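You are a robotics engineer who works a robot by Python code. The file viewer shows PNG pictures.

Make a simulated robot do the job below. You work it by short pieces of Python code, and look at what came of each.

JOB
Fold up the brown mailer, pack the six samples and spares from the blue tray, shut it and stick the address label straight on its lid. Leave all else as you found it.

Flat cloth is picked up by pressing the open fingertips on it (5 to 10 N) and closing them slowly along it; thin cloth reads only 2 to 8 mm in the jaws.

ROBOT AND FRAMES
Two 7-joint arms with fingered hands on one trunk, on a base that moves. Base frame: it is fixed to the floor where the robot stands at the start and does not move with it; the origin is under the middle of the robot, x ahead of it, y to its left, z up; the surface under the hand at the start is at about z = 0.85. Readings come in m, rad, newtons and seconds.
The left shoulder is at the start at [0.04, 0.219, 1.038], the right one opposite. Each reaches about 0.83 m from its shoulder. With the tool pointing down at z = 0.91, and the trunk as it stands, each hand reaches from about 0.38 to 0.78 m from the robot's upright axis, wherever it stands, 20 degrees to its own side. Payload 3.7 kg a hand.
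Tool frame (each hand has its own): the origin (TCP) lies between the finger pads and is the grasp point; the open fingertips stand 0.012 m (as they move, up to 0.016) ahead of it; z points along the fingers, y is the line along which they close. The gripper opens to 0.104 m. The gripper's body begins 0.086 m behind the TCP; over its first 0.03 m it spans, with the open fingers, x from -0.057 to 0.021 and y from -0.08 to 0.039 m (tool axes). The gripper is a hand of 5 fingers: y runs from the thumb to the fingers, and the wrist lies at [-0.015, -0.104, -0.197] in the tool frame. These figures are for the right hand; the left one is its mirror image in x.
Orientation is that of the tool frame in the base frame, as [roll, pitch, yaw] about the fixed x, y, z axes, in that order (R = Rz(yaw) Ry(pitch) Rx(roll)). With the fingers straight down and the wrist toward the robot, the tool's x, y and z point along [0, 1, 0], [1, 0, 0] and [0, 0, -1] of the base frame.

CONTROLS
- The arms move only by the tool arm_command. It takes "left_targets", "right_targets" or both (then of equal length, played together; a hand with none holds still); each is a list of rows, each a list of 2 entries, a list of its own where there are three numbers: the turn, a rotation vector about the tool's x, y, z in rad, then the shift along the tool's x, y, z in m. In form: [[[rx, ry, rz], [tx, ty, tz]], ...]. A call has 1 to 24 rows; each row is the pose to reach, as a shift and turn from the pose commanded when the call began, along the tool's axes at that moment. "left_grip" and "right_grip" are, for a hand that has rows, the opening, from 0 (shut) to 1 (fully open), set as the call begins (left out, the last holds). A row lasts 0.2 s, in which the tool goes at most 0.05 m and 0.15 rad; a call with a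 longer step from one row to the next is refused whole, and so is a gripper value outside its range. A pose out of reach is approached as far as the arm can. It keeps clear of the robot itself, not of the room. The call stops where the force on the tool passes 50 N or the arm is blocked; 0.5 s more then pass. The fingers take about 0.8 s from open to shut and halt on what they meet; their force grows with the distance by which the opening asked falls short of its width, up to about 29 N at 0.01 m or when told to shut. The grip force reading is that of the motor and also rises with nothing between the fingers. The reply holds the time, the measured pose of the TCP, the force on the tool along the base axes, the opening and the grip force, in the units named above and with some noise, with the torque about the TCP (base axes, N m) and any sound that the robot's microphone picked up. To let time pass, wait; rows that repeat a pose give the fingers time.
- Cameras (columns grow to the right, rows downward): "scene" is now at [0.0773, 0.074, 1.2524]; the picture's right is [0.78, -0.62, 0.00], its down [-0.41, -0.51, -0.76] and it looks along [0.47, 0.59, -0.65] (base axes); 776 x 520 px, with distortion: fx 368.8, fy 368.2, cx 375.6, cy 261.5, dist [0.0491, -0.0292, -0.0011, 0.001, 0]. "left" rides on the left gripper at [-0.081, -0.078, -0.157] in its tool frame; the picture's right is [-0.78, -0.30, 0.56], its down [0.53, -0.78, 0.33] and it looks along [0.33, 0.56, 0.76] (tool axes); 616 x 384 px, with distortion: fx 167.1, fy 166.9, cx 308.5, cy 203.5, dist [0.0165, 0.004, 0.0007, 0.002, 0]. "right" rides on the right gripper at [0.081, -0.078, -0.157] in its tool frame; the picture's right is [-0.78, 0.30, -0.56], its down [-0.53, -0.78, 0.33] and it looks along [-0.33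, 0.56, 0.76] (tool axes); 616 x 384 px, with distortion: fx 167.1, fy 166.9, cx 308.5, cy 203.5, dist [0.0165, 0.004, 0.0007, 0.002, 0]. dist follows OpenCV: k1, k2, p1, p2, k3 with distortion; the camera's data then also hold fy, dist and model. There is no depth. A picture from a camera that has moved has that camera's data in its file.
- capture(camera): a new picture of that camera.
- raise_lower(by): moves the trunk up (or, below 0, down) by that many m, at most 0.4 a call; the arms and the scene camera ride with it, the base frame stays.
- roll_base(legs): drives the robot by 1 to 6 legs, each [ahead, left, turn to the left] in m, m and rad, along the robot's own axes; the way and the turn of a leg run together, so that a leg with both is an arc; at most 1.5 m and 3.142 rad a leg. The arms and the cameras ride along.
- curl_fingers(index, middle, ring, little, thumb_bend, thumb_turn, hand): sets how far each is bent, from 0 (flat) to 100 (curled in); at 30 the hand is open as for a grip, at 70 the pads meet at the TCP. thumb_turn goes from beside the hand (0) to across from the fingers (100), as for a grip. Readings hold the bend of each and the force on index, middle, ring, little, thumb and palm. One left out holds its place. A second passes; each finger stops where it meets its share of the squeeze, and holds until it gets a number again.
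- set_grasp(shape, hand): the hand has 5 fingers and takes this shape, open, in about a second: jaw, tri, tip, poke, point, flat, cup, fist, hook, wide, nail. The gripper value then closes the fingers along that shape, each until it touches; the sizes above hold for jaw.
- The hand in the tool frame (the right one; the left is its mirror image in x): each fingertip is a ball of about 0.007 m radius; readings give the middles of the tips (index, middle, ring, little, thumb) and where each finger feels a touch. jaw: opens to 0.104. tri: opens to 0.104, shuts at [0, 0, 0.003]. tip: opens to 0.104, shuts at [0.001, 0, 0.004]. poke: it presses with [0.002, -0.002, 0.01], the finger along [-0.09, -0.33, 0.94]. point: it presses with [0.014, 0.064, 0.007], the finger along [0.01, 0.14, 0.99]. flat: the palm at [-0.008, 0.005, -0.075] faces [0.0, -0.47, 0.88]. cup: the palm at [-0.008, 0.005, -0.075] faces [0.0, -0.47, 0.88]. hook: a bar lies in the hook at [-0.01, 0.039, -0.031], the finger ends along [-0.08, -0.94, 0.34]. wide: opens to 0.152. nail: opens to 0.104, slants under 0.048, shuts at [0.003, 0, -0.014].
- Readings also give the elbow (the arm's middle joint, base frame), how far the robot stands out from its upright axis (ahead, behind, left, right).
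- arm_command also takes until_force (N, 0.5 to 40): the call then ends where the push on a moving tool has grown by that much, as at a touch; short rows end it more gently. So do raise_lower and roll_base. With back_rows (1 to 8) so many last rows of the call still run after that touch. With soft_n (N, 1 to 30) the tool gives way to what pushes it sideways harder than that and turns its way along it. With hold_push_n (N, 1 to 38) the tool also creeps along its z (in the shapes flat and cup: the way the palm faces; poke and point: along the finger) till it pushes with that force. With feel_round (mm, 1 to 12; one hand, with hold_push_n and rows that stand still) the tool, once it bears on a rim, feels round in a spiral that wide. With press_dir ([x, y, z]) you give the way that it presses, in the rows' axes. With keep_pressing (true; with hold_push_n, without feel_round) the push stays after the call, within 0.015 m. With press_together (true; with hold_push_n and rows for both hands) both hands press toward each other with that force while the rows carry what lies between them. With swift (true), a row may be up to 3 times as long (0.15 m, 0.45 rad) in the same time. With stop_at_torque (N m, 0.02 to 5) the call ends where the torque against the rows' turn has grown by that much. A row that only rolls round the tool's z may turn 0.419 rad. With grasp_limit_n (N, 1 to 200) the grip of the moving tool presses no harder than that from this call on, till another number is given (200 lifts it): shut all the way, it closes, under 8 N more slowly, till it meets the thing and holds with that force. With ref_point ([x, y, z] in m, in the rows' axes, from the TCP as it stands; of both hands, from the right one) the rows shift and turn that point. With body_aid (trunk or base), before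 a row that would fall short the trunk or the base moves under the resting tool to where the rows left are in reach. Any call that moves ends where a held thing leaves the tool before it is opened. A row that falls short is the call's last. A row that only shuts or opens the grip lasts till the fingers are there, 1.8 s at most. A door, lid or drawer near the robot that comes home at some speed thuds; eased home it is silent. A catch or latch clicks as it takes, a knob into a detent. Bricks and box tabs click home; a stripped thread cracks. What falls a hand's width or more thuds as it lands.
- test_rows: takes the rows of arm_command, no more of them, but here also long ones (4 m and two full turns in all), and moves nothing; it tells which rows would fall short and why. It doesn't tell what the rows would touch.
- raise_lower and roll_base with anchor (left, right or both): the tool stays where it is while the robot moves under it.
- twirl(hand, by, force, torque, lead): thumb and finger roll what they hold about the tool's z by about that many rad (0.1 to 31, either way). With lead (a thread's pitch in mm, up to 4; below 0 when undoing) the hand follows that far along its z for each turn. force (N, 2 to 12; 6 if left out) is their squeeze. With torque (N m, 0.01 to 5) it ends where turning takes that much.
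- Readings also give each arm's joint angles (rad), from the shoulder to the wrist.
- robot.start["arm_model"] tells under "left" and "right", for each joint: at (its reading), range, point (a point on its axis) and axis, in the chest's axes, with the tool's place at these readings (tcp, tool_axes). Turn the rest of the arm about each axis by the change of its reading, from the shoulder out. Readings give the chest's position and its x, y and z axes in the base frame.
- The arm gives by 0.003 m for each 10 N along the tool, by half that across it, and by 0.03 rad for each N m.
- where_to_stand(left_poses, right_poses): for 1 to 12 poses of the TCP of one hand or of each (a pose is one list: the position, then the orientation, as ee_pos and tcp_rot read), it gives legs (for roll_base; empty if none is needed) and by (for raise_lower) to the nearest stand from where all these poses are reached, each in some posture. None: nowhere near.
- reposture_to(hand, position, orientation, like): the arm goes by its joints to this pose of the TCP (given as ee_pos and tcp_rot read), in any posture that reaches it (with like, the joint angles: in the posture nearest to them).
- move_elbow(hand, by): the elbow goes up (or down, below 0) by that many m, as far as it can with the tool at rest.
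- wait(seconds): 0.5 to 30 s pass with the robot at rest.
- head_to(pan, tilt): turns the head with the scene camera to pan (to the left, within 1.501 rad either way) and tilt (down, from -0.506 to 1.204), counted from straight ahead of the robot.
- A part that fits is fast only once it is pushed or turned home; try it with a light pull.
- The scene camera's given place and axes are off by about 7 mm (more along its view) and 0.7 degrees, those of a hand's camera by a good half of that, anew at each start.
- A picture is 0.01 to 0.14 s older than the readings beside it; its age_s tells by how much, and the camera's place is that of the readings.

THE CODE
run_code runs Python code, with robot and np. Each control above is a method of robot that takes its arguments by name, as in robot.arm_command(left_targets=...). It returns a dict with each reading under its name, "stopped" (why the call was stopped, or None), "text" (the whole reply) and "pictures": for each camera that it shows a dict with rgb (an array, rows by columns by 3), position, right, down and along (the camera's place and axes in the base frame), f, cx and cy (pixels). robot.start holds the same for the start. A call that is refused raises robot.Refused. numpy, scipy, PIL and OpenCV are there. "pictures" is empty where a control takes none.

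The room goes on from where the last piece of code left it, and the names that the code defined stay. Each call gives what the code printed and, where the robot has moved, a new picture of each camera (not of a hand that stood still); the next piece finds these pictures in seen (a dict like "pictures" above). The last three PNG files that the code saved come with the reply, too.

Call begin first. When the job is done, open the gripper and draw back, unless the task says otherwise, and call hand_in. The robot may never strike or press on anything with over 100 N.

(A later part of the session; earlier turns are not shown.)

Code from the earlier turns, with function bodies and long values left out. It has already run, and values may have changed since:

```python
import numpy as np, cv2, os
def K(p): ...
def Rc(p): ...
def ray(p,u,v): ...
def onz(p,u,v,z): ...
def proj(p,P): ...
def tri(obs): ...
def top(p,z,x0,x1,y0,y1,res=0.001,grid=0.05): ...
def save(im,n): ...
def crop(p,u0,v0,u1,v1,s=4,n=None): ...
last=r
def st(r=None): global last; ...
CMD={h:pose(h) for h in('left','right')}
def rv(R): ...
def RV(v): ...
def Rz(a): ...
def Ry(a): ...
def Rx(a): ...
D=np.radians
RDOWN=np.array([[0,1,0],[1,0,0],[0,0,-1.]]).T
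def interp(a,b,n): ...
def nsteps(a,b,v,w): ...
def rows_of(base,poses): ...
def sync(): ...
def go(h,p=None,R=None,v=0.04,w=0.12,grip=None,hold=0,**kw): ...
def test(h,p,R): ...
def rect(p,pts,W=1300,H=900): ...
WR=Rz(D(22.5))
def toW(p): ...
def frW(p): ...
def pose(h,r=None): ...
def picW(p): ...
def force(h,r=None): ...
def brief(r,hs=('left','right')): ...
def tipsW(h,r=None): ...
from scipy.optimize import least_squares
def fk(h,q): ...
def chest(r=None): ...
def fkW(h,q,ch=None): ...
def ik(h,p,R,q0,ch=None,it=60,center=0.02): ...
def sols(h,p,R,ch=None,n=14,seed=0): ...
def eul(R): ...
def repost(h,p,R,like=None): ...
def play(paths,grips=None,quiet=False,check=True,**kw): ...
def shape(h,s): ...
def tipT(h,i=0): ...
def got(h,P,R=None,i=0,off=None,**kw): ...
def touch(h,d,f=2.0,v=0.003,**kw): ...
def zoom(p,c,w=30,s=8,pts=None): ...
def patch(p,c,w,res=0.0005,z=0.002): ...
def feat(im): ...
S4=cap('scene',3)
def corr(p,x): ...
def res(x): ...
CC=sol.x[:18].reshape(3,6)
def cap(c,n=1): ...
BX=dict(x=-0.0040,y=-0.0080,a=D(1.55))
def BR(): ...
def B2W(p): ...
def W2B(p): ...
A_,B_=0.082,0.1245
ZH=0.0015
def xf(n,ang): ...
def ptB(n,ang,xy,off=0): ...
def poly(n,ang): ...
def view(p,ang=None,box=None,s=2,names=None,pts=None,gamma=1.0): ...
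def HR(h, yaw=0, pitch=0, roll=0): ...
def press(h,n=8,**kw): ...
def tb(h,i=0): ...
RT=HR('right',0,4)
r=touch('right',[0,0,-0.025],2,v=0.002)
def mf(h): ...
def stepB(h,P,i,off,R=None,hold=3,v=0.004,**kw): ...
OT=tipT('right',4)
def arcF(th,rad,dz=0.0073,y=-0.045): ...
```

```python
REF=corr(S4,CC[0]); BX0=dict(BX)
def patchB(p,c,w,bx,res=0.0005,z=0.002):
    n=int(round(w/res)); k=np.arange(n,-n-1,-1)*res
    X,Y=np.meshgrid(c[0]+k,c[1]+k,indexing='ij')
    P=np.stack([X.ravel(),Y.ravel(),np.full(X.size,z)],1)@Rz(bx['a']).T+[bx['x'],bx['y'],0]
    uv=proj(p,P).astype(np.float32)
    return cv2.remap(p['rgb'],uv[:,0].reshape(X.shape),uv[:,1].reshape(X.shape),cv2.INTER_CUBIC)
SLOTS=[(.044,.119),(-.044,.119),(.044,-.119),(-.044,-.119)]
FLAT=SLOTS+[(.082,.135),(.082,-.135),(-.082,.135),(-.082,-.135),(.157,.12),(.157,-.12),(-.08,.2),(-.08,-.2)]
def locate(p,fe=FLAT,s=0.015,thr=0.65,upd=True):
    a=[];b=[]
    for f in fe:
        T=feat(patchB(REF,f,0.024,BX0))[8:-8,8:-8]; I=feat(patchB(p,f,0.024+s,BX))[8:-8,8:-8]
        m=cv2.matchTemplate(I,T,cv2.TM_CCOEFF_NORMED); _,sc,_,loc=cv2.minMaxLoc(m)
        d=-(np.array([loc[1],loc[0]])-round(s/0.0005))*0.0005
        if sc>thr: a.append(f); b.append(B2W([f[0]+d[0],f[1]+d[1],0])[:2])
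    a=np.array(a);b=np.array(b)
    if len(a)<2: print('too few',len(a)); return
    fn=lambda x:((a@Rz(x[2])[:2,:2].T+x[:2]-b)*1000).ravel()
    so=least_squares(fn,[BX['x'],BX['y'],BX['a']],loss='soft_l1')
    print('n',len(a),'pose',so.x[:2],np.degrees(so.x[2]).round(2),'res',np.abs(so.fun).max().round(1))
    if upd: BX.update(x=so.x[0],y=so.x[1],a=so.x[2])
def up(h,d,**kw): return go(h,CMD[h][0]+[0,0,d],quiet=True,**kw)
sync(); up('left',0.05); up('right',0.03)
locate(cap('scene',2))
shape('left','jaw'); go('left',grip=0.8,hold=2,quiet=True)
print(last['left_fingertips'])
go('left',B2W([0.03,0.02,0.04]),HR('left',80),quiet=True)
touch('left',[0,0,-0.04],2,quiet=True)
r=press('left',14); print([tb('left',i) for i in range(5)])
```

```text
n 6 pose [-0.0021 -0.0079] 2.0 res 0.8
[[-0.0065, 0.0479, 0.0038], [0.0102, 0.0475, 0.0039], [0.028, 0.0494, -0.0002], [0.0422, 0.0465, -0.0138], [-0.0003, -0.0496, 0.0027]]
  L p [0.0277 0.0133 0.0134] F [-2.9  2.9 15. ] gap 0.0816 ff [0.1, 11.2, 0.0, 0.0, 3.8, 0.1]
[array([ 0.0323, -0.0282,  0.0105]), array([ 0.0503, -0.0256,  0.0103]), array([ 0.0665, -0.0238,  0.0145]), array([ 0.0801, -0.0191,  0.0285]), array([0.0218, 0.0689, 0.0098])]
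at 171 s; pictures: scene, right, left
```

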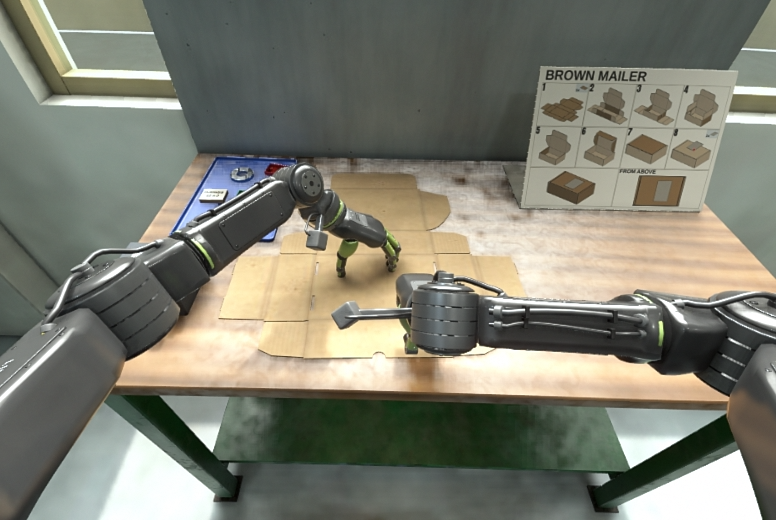

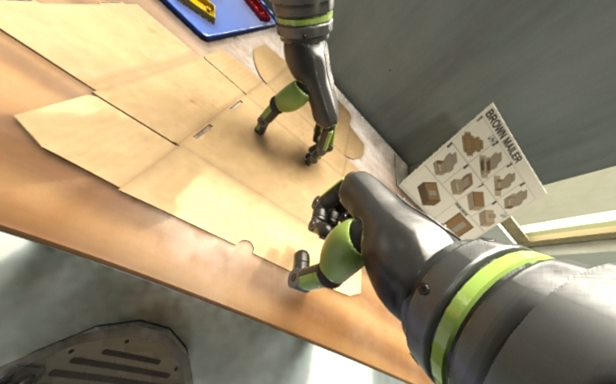

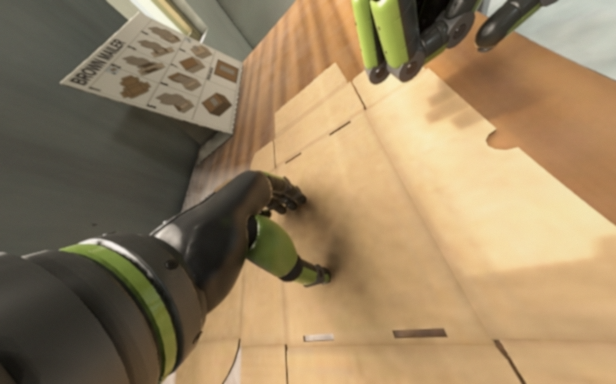

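```python
RT=HR('right',0,4); y=-0.03
got('right',B2W([-0.172,y,0.02]),RT,off=OT,quiet=True)
stepB('right',[-0.170,y,0.0085],4,OT,v=0.003)
for x in np.arange(-0.164,-0.152,0.0015):
    stepB('right',[x,y,0.0085],4,OT)
    if mf('right')[0]<-6: break
x0=x
for z,dx in ((0.011,0),(0.013,0.0002),(0.016,0.0005),(0.02,0.001)):
    stepB('right',[x0+dx,y,z],4,OT,v=0.002)
save(view(cap('left'),None,(380,0,616,200),5),'a')
```

```text
[-0.17   -0.03    0.0085] -> [-0.173  -0.0289  0.0088] F [ 0.2  0.  -0.2] [0.0, 0.0, 0.0, 0.0, 0.0, 0.1] None 
[-0.164  -0.03    0.0085] -> [-0.1666 -0.0296  0.0088] F [-0.   0.1 -0.1] [0.0, 0.0, 0.1, 0.1, 0.1, 0.1] None 
[-0.1625 -0.03    0.0085] -> [-0.1652 -0.0301  0.0093] F [-0.2 -0.   0.2] [0.0, 0.1, 0.1, 0.1, 0.0, 0.1] None 
[-0.161  -0.03    0.0085] -> [-0.162  -0.0317  0.0077] F [-0.2 -0.2  1.2] [0.0, 0.1, 0.1, 0.1, 1.2, 0.0] [None, None, None, None, [-0.0025, -0.0255, -0.0054]] 
[-0.1595 -0.03    0.0085] -> [-0.164  -0.0301  0.0072] F [-1.3  0.1  0.3] [0.0, 0.0, 0.0, 0.0, 2.1, 0.1] [None, None, None, None, [-0.0019, -0.0257, -0.0082]] 
[-0.158  -0.03    0.0085] -> [-0.1619 -0.0303  0.0072] F [-3.4 -0.4  1.1] [0.1, 0.0, 0.0, 0.0, 3.9, 0.2] [None, None, None, None, [-0.0011, -0.0275, -0.008]] 
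[-0.1565 -0.03    0.0085] -> [-0.163  -0.0307  0.0084] F [-4.6 -0.3  0.6] [0.0, 0.0, 0.0, 0.0, 5.5, 0.0] [None, None, None, None, [-0.002, -0.0282, -0.0079]] 
[-0.155  -0.03    0.0085] -> [-0.161  -0.03    0.0076] F [-6.9 -0.6  2. ] [0.0, 0.1, 0.0, 0.1, 8.3, 0.0] [None, None, None, None, [-0.0013, -0.0277, -0.0058]] 
[-0.155 -0.03   0.011] -> [-0.1605 -0.0313  0.0099] F [-6.1 -0.6 -0.1] [0.1, 0.0, 0.1, 0.1, 5.6, 0.0] [None, None, None, None, [-0.0016, -0.0288, -0.0053]] 
[-0.1548 -0.03    0.013 ] -> [-0.1609 -0.0307  0.0109] F [-5.4 -0.9 -0.8] [0.1, 0.0, 0.0, 0.0, 5.3, 0.0] [None, None, None, None, [-0.0023, -0.0293, -0.0061]] 
[-0.1545 -0.03    0.016 ] -> [-0.161  -0.0294  0.0113] F [-5.1 -0.9 -1.4] [0.0, 0.1, 0.1, 0.1, 5.6, 0.1] [None, None, None, None, [-0.0016, -0.0288, -0.0056]] 
[-0.154 -0.03   0.02 ] -> [-0.1618 -0.0302  0.015 ] F [-5.7 -1.  -1.4] [0.1, 0.0, 0.0, 0.1, 5.5, 0.0] [None, None, None, None, [-0.0017, -0.029, -0.0051]]
at 186 s; pictures: scene, right, a.png
```

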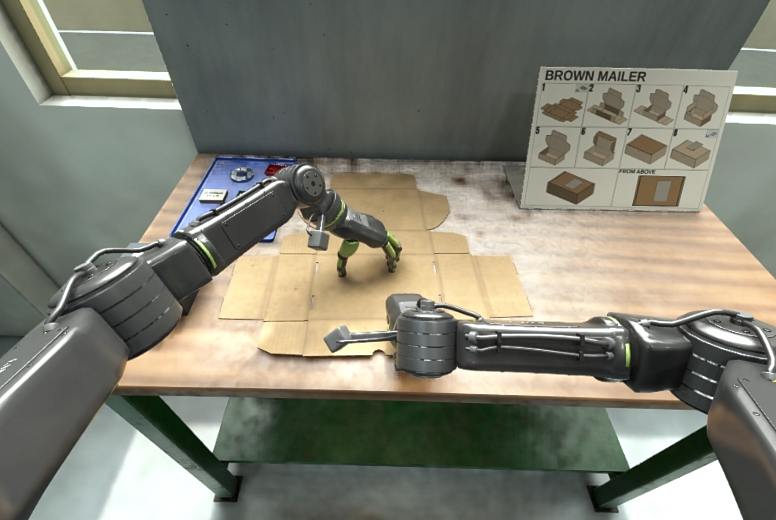

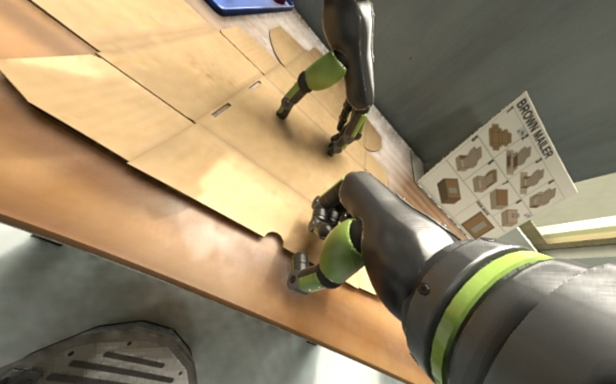

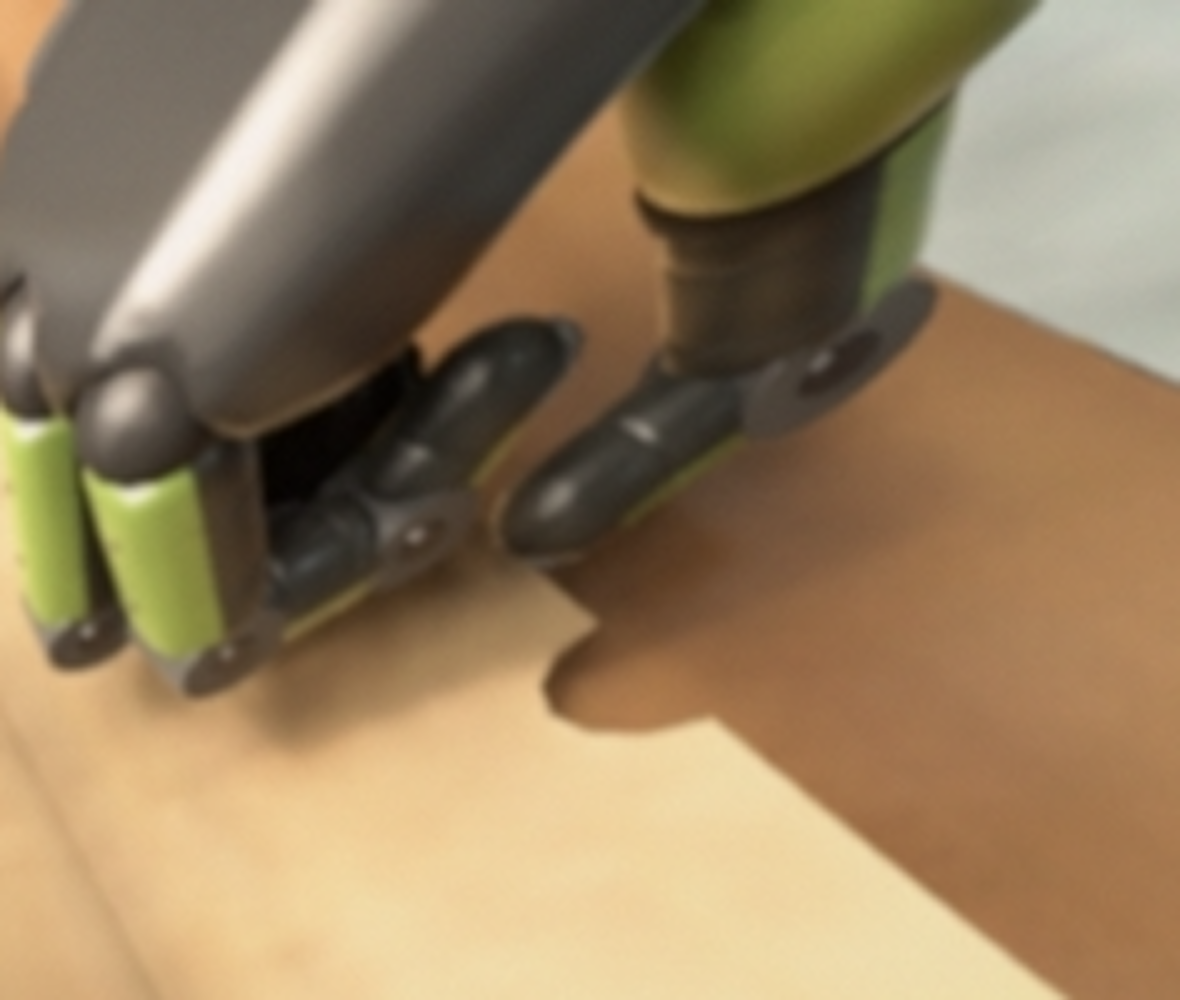

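```python
def momF(h='right',i=4):
    t=tb(h,i)+[0.004,0,-0.007]; f=mf(h); d=t-[-A_,0,ZH]
    print('    ang %.0f rad %.4f M %.3f'%(np.degrees(np.arctan2(d[2],-d[0])),np.hypot(d[0],d[2]),-(d[2]*f[0]-d[0]*f[2])))
for th in (14,22,30,38,46):
    stepB('right',arcF(th,0.0735,dz=0.009,y=y),4,OT,v=0.003); momF()
save(view(cap('left'),None,(330,0,616,250),4),'a')
```

```text
[-0.1533 -0.03    0.0283] -> [-0.1562 -0.0304  0.0267] F [ 0.5 -0.3  0.3] [0.0, 0.1, 0.1, 0.0, 0.0, 0.0] None 
    ang 15 rad 0.0725 M -0.032
[-0.1501 -0.03    0.038 ] -> [-0.1533 -0.0297  0.038 ] F [-0.2  0.1 -0.1] [0.1, 0.0, 0.0, 0.1, 0.0, 0.1] None 
    ang 24 rad 0.0735 M 0.013
[-0.1457 -0.03    0.0472] -> [-0.1479 -0.0307  0.0466] F [-0.2  0.1  0.4] [0.0, 0.0, 0.1, 0.1, 0.1, 0.0] None 
    ang 32 rad 0.0727 M -0.018
[-0.1399 -0.03    0.0558] -> [-0.1427 -0.0293  0.0559] F [-0.  -0.1  0.2] [0.0, 0.0, 0.0, 0.0, 0.0, 0.0] None 
    ang 40 rad 0.0739 M -0.011
[-0.1331 -0.03    0.0634] -> [-0.1359 -0.0301  0.0626] F [ 0.  -0.2 -0.2] [0.0, 0.0, 0.1, 0.0, 0.0, 0.0] None 
    ang 47 rad 0.0736 M 0.012
at 193 s; pictures: scene, right, a.png
```

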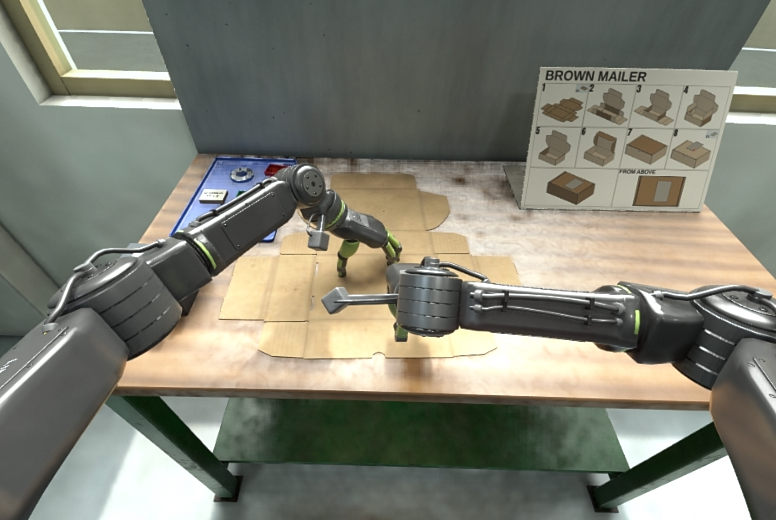

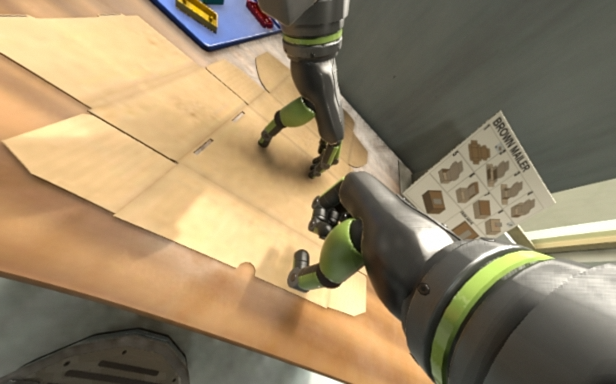

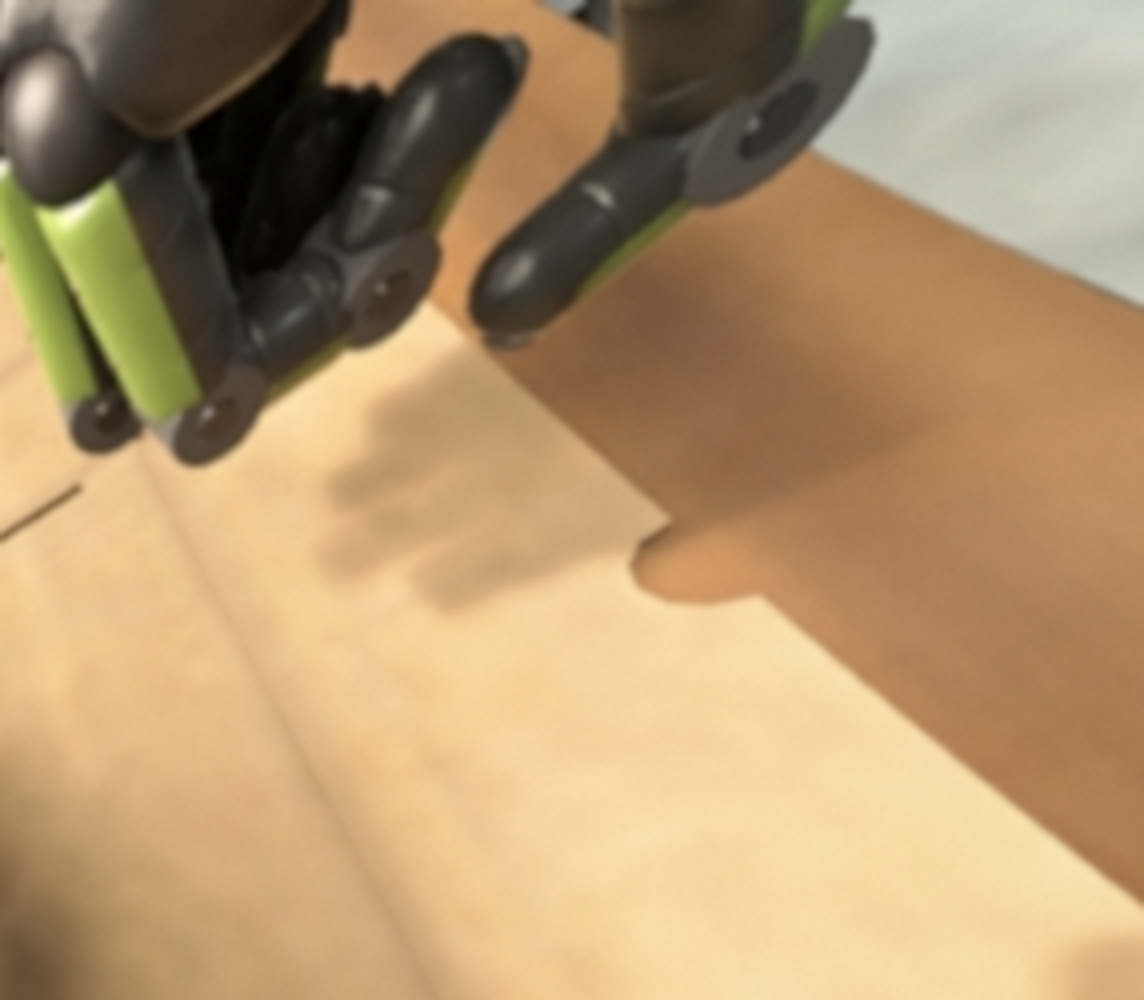

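```python
up('right',0.04)
shape('right','jaw')
def curl(h,wait=1,**k):
    r=st(robot.curl_fingers(hand=h,**k))
    if wait: r=st(robot.wait(seconds=wait))
    return r
curl('right',index=95,middle=95,ring=95,little=95)
print(last['right_bend'],last['right_fingertips'])
OT=tipT('right',4)
for pt in (0,20,40,55):
    R=HR('right',0,pt); p=B2W([-0.165,-0.03,0.012])-R@OT
    q,e,m=ik('right',p,R,last['right_joint angles']); print(pt,q.round(2),round(e,4),round(m,2), test('right',p,R).split('\n')[0])
RT=HR('right',0,0)
got('right',B2W([-0.19,-0.05,0.02]),RT,off=OT,quiet=True)
r=touch('right',[0,0,-0.02],2,v=0.002,quiet=True); print(tb('right',4))
r=go('right',CMD['right'][0]+[0.008,0,0],v=0.001,hold_push_n=4,press_dir=[0,0,1],quiet=True)
print(tb('right',4),force('right'),r.get('right_touch'),r['right_fingertips'][4],r['right_finger forces'])
r=go('right',CMD['right'][0]+[0.008,0,0],v=0.001,hold_push_n=4,press_dir=[0,0,1],quiet=True)
print(tb('right',4),force('right'),r.get('right_touch'),r['right_fingertips'][4],r['right_finger forces'])
up('right',0.005)
```

```text
[80.0, 89.0, 86.0, 83.0, 33.0, 97.0] [[0.0038, -0.0122, -0.0149], [-0.0095, -0.0176, -0.0353], [-0.023, -0.0208, -0.0328], [-0.0343, -0.0167, -0.0301], [0.0003, -0.0589, 0.002]]
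0 [ 1.12  0.48 -1.51  1.93  0.51 -1.47  1.44] 0.0 0.53 every row is in reach
20 [ 0.77  0.48 -1.33  2.1  -0.1  -1.56  1.33] 0.0 0.41 every row is in reach
40 [ 0.37  0.44 -1.16  2.14 -0.73 -1.35  1.23] 0.0 0.37 every row is in reach
55 [ 0.24  0.45 -1.18  2.07 -1.16 -1.22  1.41] 0.0 0.44 every row is in reach
[-0.1922 -0.0506  0.0065]
[-0.1899 -0.051   0.0054] [-1.8926  0.1345  4.5   ] [None, None, None, None, [0.0, -0.0632, 0.0067]] [0.0002, -0.0644, -0.0001] [0.0, 0.0, 0.0, 0.0, 4.3, 0.1]
[-0.1818 -0.0522  0.0059] [-1.9309  0.0421  4.1   ] [None, None, None, None, [-0.0001, -0.0638, 0.0066]] [0.0002, -0.0644, -0.0001] [0.0, 0.0, 0.0, 0.0, 4.0, 0.0]
at 205 s; pictures: scene, right
```

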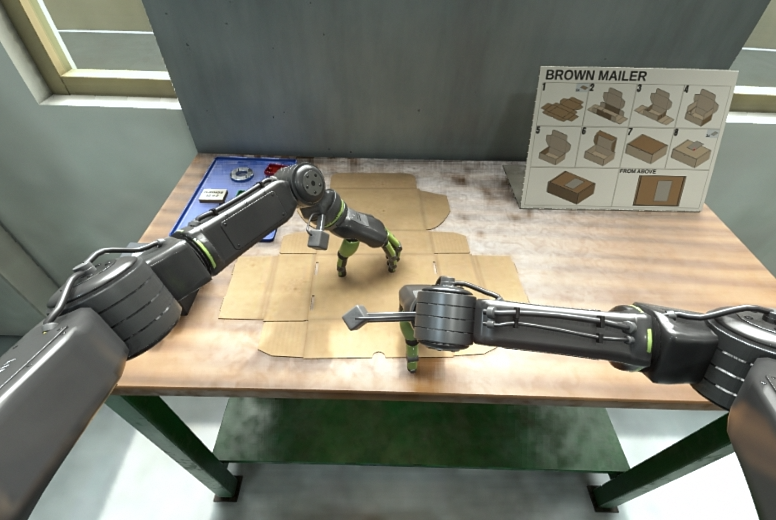

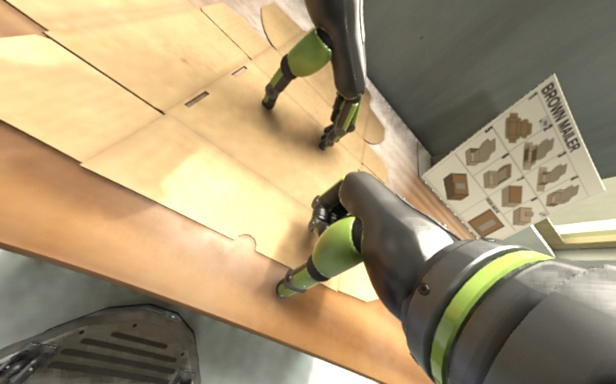

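```python
up('right',0.02)
got('right',B2W([-0.145,-0.05,0.02]),RT,off=OT,quiet=True)
r=touch('right',[0,0,-0.02],2,v=0.002,quiet=True); print(tb('right',4))
for k in range(3):
    r=go('right',CMD['right'][0]+[0.008,0,0],v=0.001,hold_push_n=4,press_dir=[0,0,1],quiet=True)
    print(tb('right',4),force('right'),r.get('right_touch'),r['right_fingertips'][4],r['right_finger forces'],force('left'))
up('right',0.02)
locate(cap('scene',2))
```

```text
[-0.145  -0.049   0.0101]
[-0.142  -0.0496  0.0092] [-2.3611 -0.2126  3.8   ] [None, None, None, None, [0.0009, -0.0645, 0.0049]] [0.0, -0.0641, -0.0003] [0.1, 0.0, 0.0, 0.0, 4.1, 0.1] [ 0.9015 -0.6981 13.3   ]
[-0.133  -0.05    0.0092] [-2.0457 -0.235   4.8   ] [None, None, None, None, [-0.0004, -0.0649, 0.0048]] [-0.0002, -0.0645, -0.0011] [0.0, 0.0, 0.0, 0.0, 4.4, 0.0] [ 1.0928 -0.2362 13.3   ]
[-0.1281 -0.0488  0.0087] [-2.3387  0.1028  2.9   ] [None, None, None, None, [-0.0002, -0.0657, 0.0045]] [-0.0004, -0.0666, -0.0006] [0.0, 0.0, 0.0, 0.1, 3.5, 0.1] [ 0.7774 -0.2138 13.2   ]
n 8 pose [-0.0014 -0.0075] 1.97 res 14.8
at 215 s; pictures: scene, right
```

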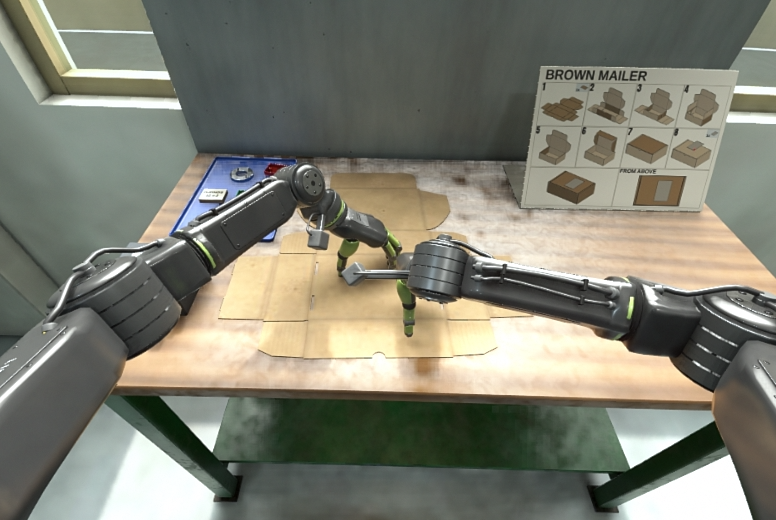

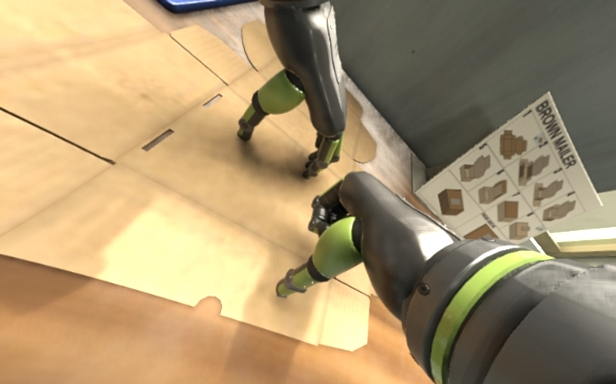

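```python
up('right',0.04)
shape('right','point'); st(robot.wait(seconds=1))
RP=HR('right',0,40)
got('right',B2W([-0.135,-0.05,0.04]),RP,quiet=True)
got('right',B2W([-0.135,-0.05,0.02]),RP,quiet=True)
r=touch('right',[0,0,-0.02],2,v=0.002,quiet=True); print(tb('right',0))
dn=(CMD['right'][1].T@[0,0,-1]).tolist()
for k in range(3):
    r=go('right',CMD['right'][0]+[0,0.008,0],v=0.001,hold_push_n=3,press_dir=dn,quiet=True)
    print(tb('right',0),force('right'),r.get('right_touch'),r['right_fingertips'][0],r['right_finger forces'],force('left'))
up('right',0.04)
locate(cap('scene',2),s=0.008)
```

```text
[-0.1322 -0.0511  0.0226]
[-0.1338 -0.0446  0.0225] [-0.2296 -0.5543  2.2   ] [None, None, None, None, [0.0165, 0.0026, -0.0199]] [0.0141, 0.0628, 0.0003] [0.0, 0.1, 0.0, 0.0, 2.5, 0.0] [ 0.5002 -0.099  14.1   ]
[-0.132  -0.0367  0.0209] [-0.5992 -0.4013  4.6   ] [None, None, None, None, [0.0165, 0.0031, -0.0209]] [0.0141, 0.0628, 0.0003] [0.0, 0.0, 0.0, 0.0, 4.1, 0.0] [ 1.0518  0.9714 13.    ]
[-0.1329 -0.0277  0.0239] [ 0.5346 -1.845   3.4   ] [None, None, None, None, [0.0159, 0.0035, -0.0208]] [0.0141, 0.0628, 0.0003] [0.1, 0.0, 0.0, 0.1, 3.4, 0.1] [-0.2772  0.1148 14.1   ]
n 10 pose [-0.0014 -0.0077] 1.95 res 0.7
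at 228 s; pictures: scene, right
```

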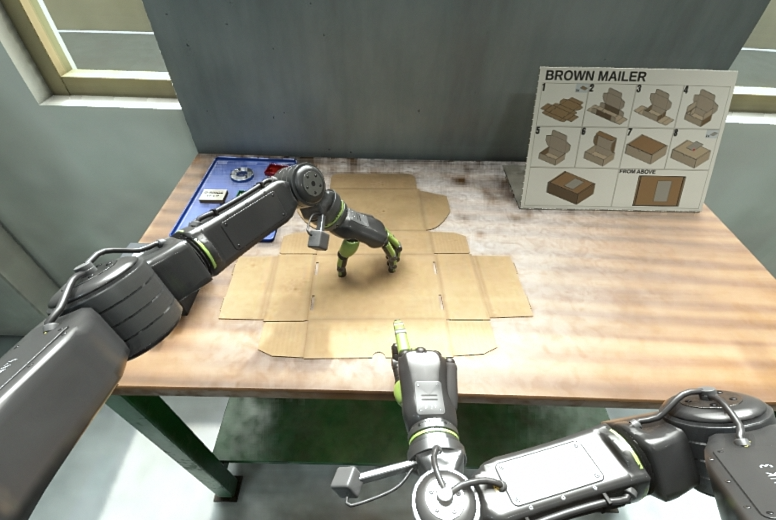

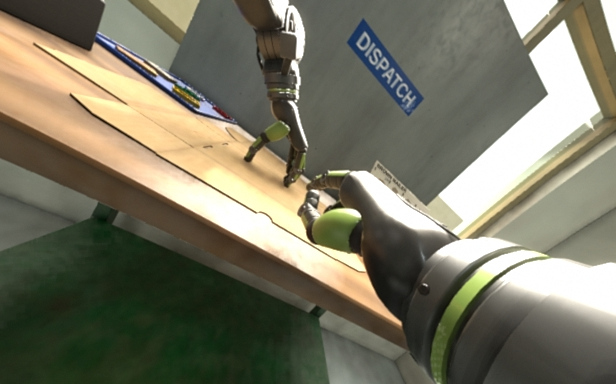

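```python
shape('right','flat'); st(robot.wait(seconds=1))
RP=HR('right',0,0)
got('right',B2W([-0.12,-0.06,0.05]),RP,i=1,quiet=True)
got('right',B2W([-0.12,-0.06,0.02]),RP,i=1,quiet=True)
r=touch('right',[0,0,-0.02],2,v=0.002,quiet=True); print(tb('right',1))
dn=(CMD['right'][1].T@[0,0,-1]).tolist()
for k in range(3):
    r=go('right',CMD['right'][0]+[-0.006,0,0],v=0.001,hold_push_n=3,press_dir=dn,quiet=True)
    print(tb('right',1),force('right'),r.get('right_touch'),r['right_fingertips'][1],r['right_finger forces'],force('left'))
up('right',0.05)
locate(cap('scene',2),s=0.008)
```

```text
[-0.1199 -0.0588  0.0088]
[-0.124  -0.062   0.0064] [ 0.0541 -0.1307  2.7   ] [None, [-0.0111, 0.1065, -0.0149], None, None, None] [-0.0111, 0.1073, -0.0204] [0.0, 3.2, 0.1, 0.1, 0.0, 0.1] [-0.2996 -0.2006 14.2   ]
[-0.1319 -0.0606  0.0075] [ 2.963  -0.6861  3.7   ] [None, [-0.0107, 0.1062, -0.0127], None, None, None] [-0.0112, 0.1065, -0.0188] [0.0, 3.5, 0.0, 0.0, 0.0, 0.0] [ 0.5926 -0.1372 14.2   ]
[-0.1372 -0.0607  0.0077] [ 1.2169 -0.7205  5.    ] [None, [-0.0112, 0.1058, -0.0141], None, None, None] [-0.0112, 0.1065, -0.0188] [0.0, 4.6, 0.0, 0.0, 0.0, 0.1] [ 1.2459  0.1334 13.2   ]
n 11 pose [-0.0015 -0.0078] 1.97 res 0.6
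at 240 s; pictures: scene, right
```

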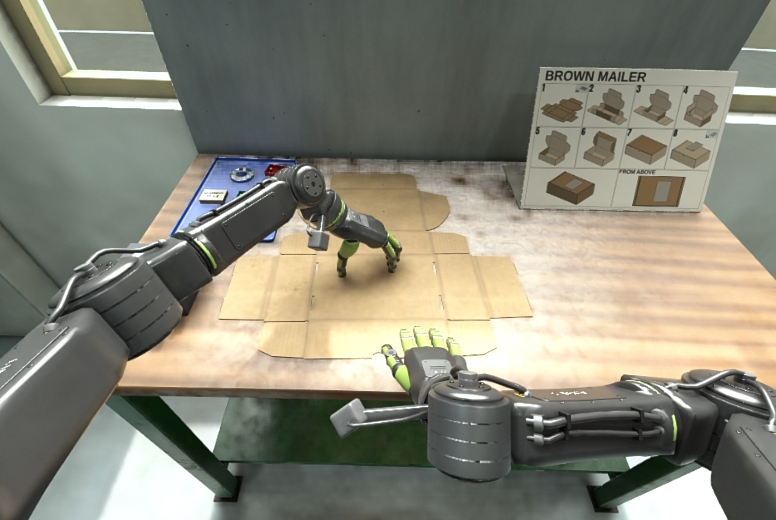

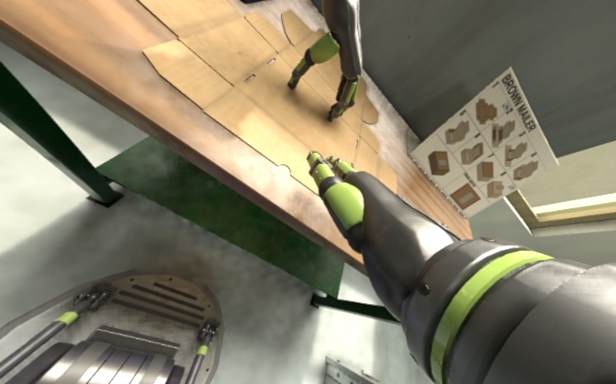

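```python
def nailshape(h):
    shape(h,'nail'); go(h,grip=0.45,hold=3,quiet=True,check=False); curl(h,wait=1.5,index=95)
def edge_find(h,E,d,R,pre=0.016,zs=0.06):
    E=np.array([E[0],E[1],0.]); d=np.array([d[0],d[1],0.]); off=tipT(h,4)
    got(h,B2W(E-pre*d+[0,0,zs]),R,off=off,quiet=True)
    got(h,B2W(E-pre*d+[0,0,0.016]),R,off=off,quiet=True)
    r=touch(h,[0,0,-0.014],1.5,v=0.002,quiet=True); print('down',tb(h,4),bool(r['stopped']))
    go(h,CMD[h][0]+[0,0,-0.0005],quiet=True,check=False)
    r=touch(h,BR()@d*(pre+0.004),3,v=0.002,quiet=True); print('edge',tb(h,4),bool(r['stopped']),mf(h).round(1))
    return r
def edge_arc(h,d,L,th1,comp=0.007,dth=5,th0=0,N0=None):
    d=np.array([d[0],d[1],0.]); p0,R=CMD[h]; z=np.array([0,0,1.]); ps=[]
    for th in [0]+list(np.arange(th0,th1+.1,dth)):
        t=D(th); dd=d*np.cos(t)-z*np.sin(t)
        ps.append((p0+BR()@(L*d-L*dd+comp*dd),R))
    return play({h:ps+[ps[-1]]*2})
press('left',22)
nailshape('right')
RT=HR('right',0,4)
edge_find('right',(-0.158,-0.03),(1,0),RT)
r=edge_arc('right',(1,0),0.076,50,dth=4)
print(tb('right',4),mf('right')); momF()
save(view(cap('left'),None,(330,0,616,250),4),'a')
```

```text
L p [0.0287 0.0101 0.0146] F [-0.4 -0.7 21.7] gap 0.0807 ff [0.6, 10.6, 0.1, 0.0, 10.5, 0.0]
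down [-0.1751 -0.0295  0.0104] True
edge [-0.163  -0.0295  0.009 ] True [-0.7  0.1  1.4]
  R p [-0.1003 -0.0414  0.0444] F [ 0.1 -0.7  0.1] gap 0.0253 ff [0.0, 0.1, 0.0, 0.1, 0.0, 0.0]
[-0.1321 -0.0294  0.0568] [ 0.0372 -0.1597  0.03  ]
    ang 46 rad 0.0668 M -0.003
at 257 s; pictures: scene, right, a.png
```

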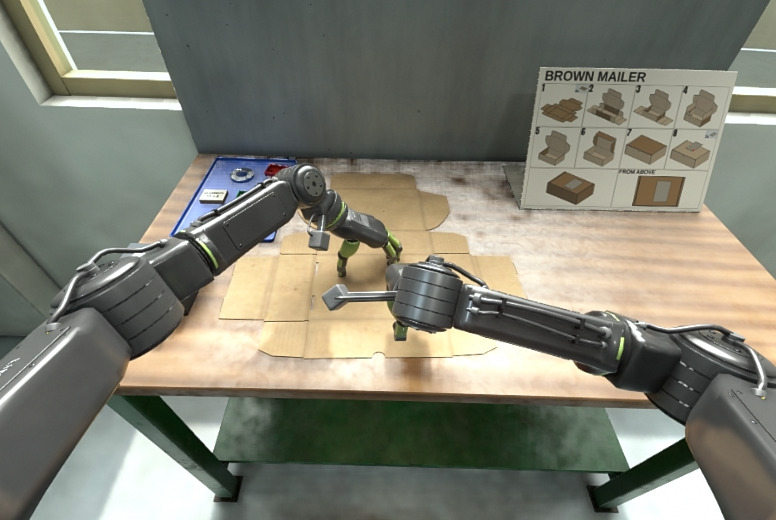

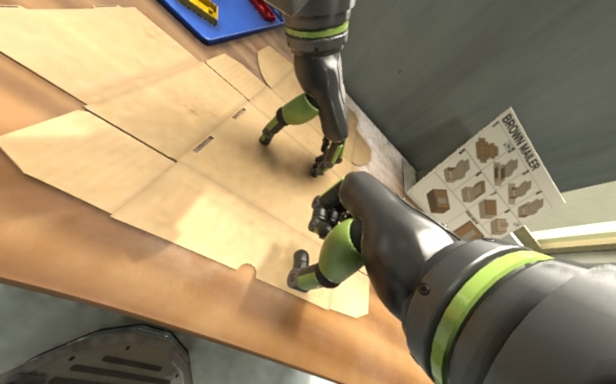

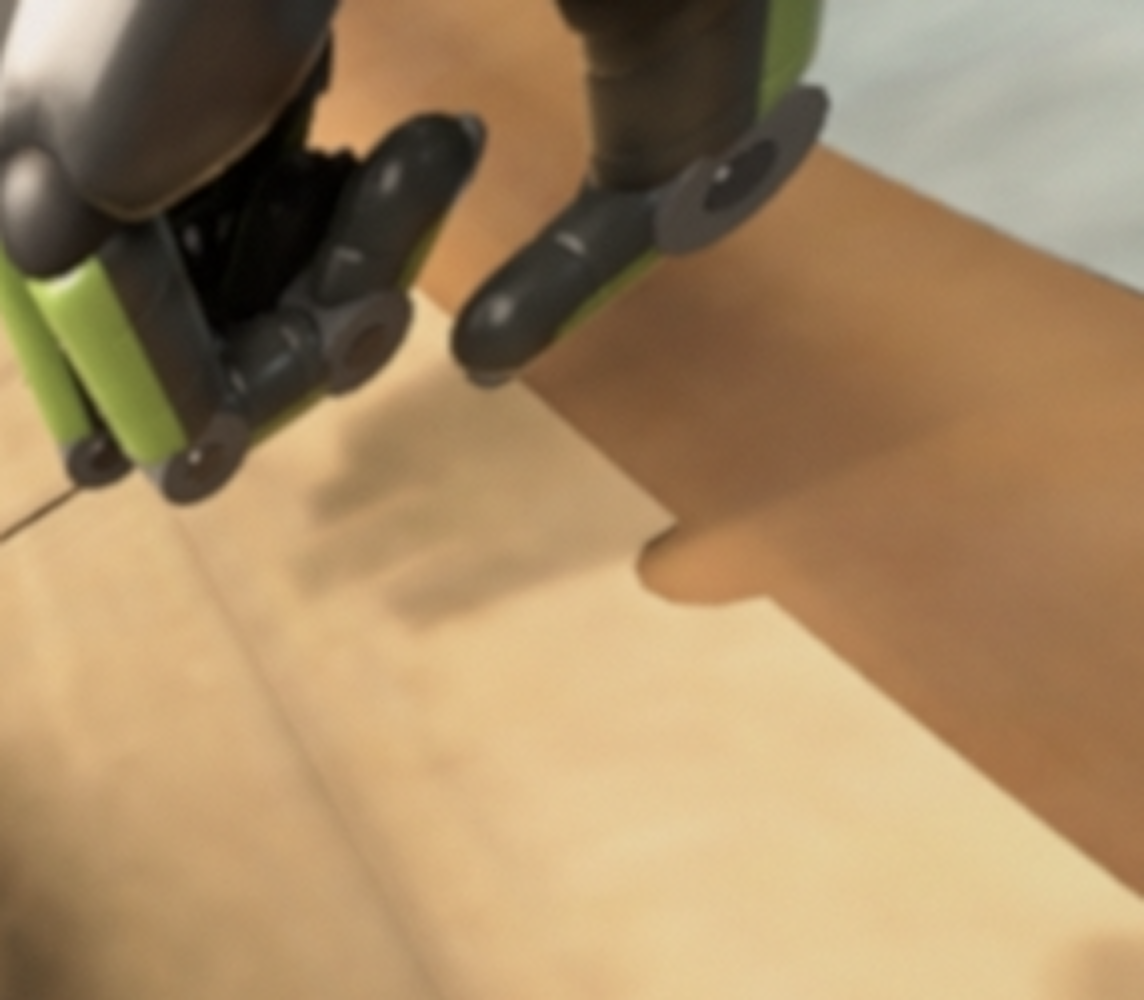

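```python
up('right',0.03)
shape('right','jaw'); go('right',grip=0.55,hold=3,quiet=True,check=False)
curl('right',wait=2,index=98,middle=98,ring=98,little=98)
print(last['right_bend'],last['right_fingertips'])
OT=tipT('right',4); RT=HR('right',0,0); y=-0.03
got('right',B2W([-0.175,y,0.04]),RT,off=OT,quiet=True)
got('right',B2W([-0.175,y,0.013]),RT,off=OT,quiet=True)
r=touch('right',[0,0,-0.014],1.5,v=0.002,quiet=True); print('down',tb('right',4),bool(r['stopped']))
c=W2B(CMD['right'][0]+RT@OT); print(c)
for x in np.arange(-0.166,-0.148,0.003):
    stepB('right',[x,y,c[2]-0.0003],4,OT); print('     ',last['right_fingertips'][4])
    if mf('right')[0]<-5: break
save(view(cap('left'),None,(330,0,616,250),4),'a')
```

```text
[92.0, 98.0, 97.0, 93.0, 41.0, 100.0] [[0.0031, -0.0157, -0.0419], [-0.0104, -0.0093, -0.0538], [-0.0241, -0.0137, -0.0576], [-0.0341, -0.0181, -0.0541], [0.0, -0.0366, 0.0025]]
down [-0.1744 -0.0289  0.011 ] True
[-0.1744 -0.0289  0.011 ]
[-0.166  -0.03    0.0107] -> [-0.1662 -0.0313  0.0091] F [0.1 0.3 0.9] [0.0, 0.0, 0.1, 0.1, 1.0, 0.0] [None, None, None, None, [-0.0058, -0.0395, 0.0125]] 
      [0.0, -0.0366, 0.0025]
[-0.163  -0.03    0.0107] -> [-0.1627 -0.0315  0.0095] F [0.1 0.1 0.3] [0.0, 0.0, 0.0, 0.0, 0.1, 0.0] None 
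      [0.0, -0.0366, 0.0025]
[-0.16   -0.03    0.0107] -> [-0.1615 -0.0313  0.0088] F [-0.3 -0.   0.8] [0.0, 0.1, 0.1, 0.1, 1.5, 0.0] [None, None, None, None, [-0.0042, -0.0409, 0.0122]] 
      [-0.0001, -0.0381, 0.0035]
[-0.157  -0.03    0.0107] -> [-0.1608 -0.0315  0.0095] F [-1.   0.5  1.6] [0.0, 0.0, 0.1, 0.1, 2.0, 0.0] [None, None, None, None, [-0.0036, -0.0396, 0.0107]] 
      [0.0001, -0.0396, 0.0022]
[-0.154  -0.03    0.0107] -> [-0.1591 -0.0307  0.0079] F [-1.8 -0.1  1.7] [0.0, 0.1, 0.0, 0.0, 2.3, 0.0] [None, None, None, None, [0.0, -0.0366, 0.0099]] 
      [-0.0001, -0.0396, 0.0035]
[-0.151  -0.03    0.0107] -> [-0.1545 -0.0319  0.0085] F [-2.4  0.3  3.1] [0.1, 0.0, 0.0, 0.1, 3.3, 0.0] [None, None, None, None, [0.0001, -0.0397, 0.009]] 
      [-0.0001, -0.0396, 0.0035]
[-0.148  -0.03    0.0107] -> [-0.1531 -0.031   0.0092] F [-2.2 -0.3  3.8] [0.0, 0.1, 0.0, 0.1, 3.7, 0.0] [None, None, None, None, [-0.0016, -0.0406, 0.0093]] 
      [-0.0008, -0.0413, 0.0032]
at 274 s; pictures: scene, right, a.png
```

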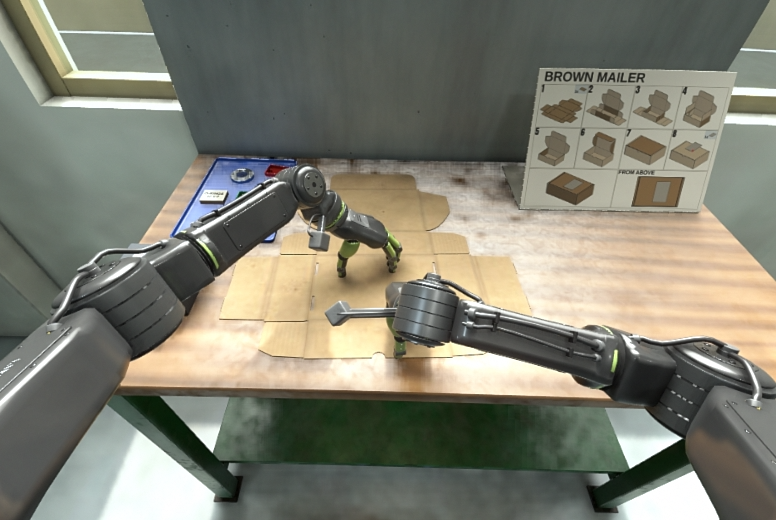

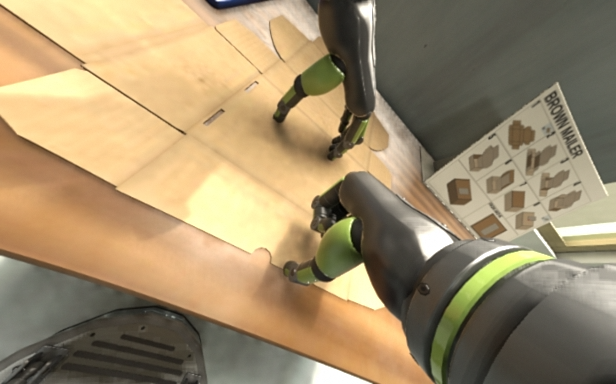

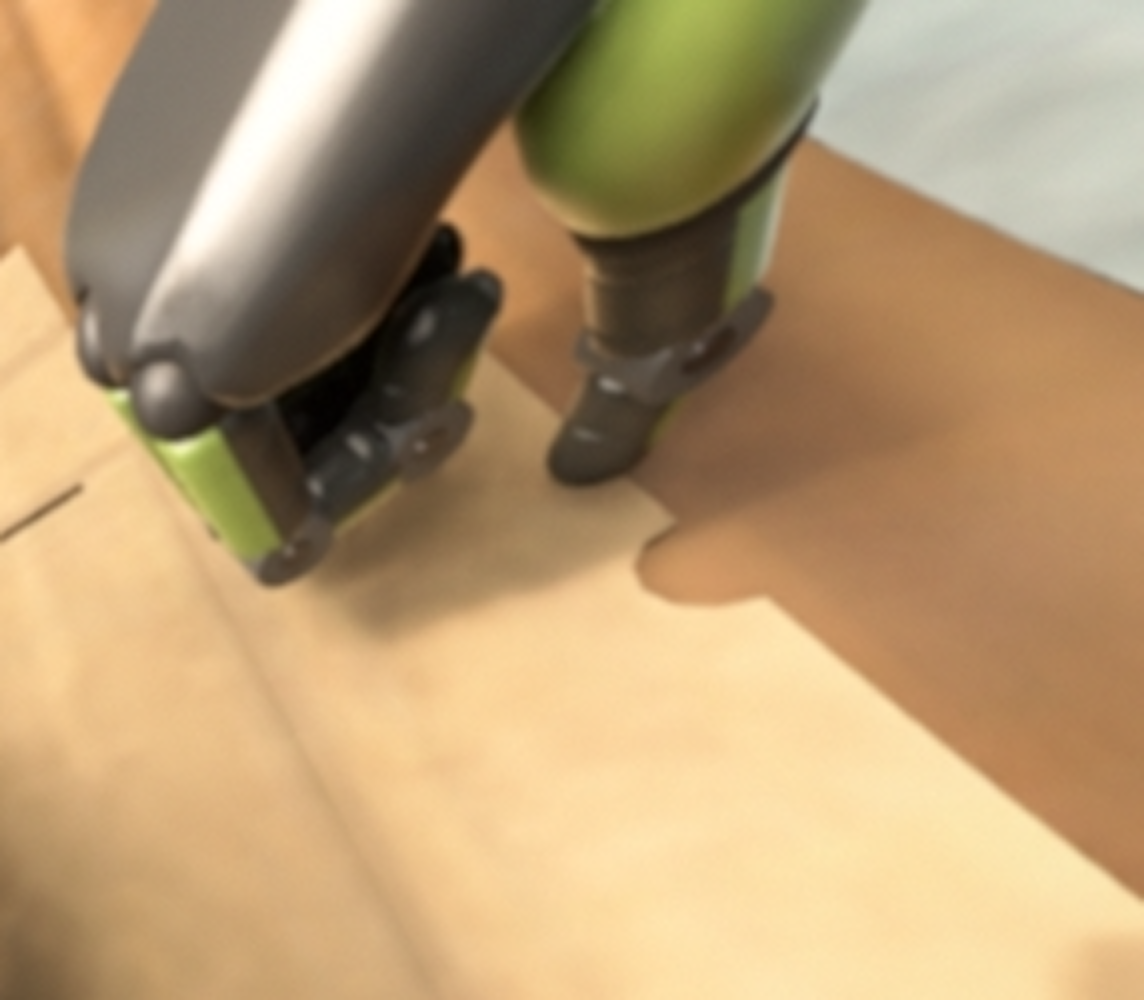

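```python
up('right',0.03); go('right',B2W([-0.18,-0.25,0.15]),HR('right',20,0),quiet=True)
press('left',10)
sync()
p0=pose('left')[0]
r=go('left',CMD['left'][0]+[-0.012,0,0],v=0.004,hold_push_n=10,press_dir=[0,0,1],keep_pressing=True)
locate(cap('scene',2)); print(pose('left')[0]-p0)
```

```text
L p [0.0287 0.011  0.0143] F [ 0.9  0.1 10. ] gap 0.0814 ff [0.0, 7.3, 0.0, 0.1, 3.3, 0.1]
  L p [0.0167 0.0124 0.0138] F [ 4.1  0.3 10.4] gap 0.0815 ff [0.1, 6.9, 0.0, 0.0, 3.7, 0.0]
n 10 pose [-0.0017 -0.0073] 2.06 res 0.6
[-0.0119  0.0015 -0.0005]
at 280 s; pictures: scene, right, left
```

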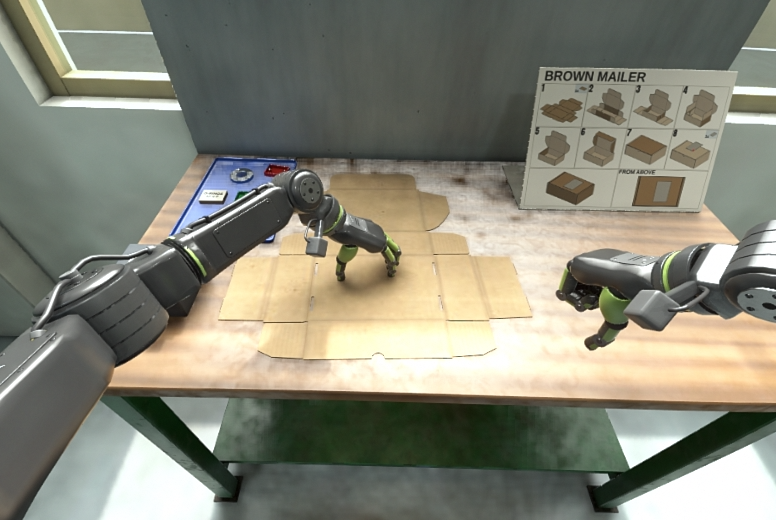

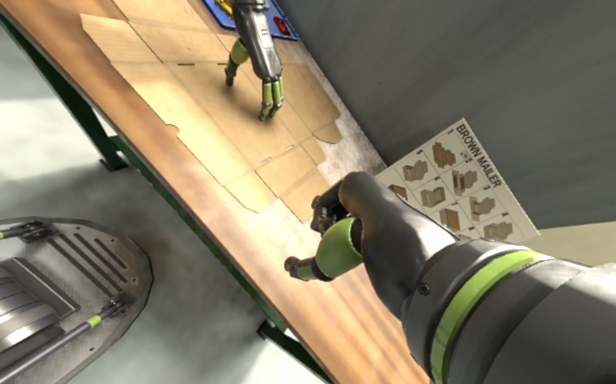

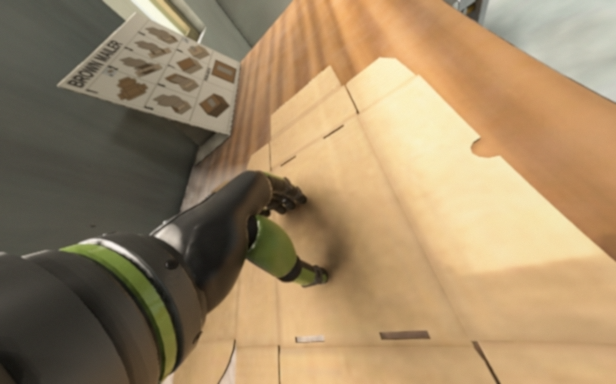

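```python
up('left',0.03); go('left',B2W([-0.05,0.25,0.2]),HR('left',50,0),quiet=True)
shape('right','flat'); st(robot.wait(seconds=1))
RP=HR('right',0,0)
got('right',B2W([-0.02,0.0,0.08]),RP,i=1,quiet=True)
got('right',B2W([-0.02,0.0,0.02]),RP,i=1,quiet=True)
r=touch('right',[0,0,-0.02],2,v=0.002,quiet=True); print(tb('right',1))
r=press('right',7,press_dir=[0,0,1]); p0=tipsW('right')[1]
r=go('right',CMD['right'][0]+[-0.015,0,0],v=0.003,hold_push_n=7,press_dir=[0,0,1],keep_pressing=True)
locate(cap('scene',2),s=0.02); print(tipsW('right')[1]-p0, r.get('right_touch'))
```

```text
[-0.0203  0.0002  0.0088]
  R p [-0.1288 -0.0003 -0.0165] F [-2.6 -0.2  5. ] gap 0.0001 ff [0.0, 6.0, 0.0, 0.0, 0.0, 0.0]
  R p [-0.1413 -0.0003 -0.0174] F [2.4 0.6 5.2] gap 0.0001 ff [0.3, 5.6, 0.4, 0.0, 0.0, 0.0]
n 12 pose [-0.0048 -0.0077] 1.95 res 1.6
[-0.0121  0.0014  0.0015] [None, [-0.0098, 0.1081, -0.0181], [-0.0329, 0.098, -0.018], None, None]
at 295 s; pictures: scene, right, left
```

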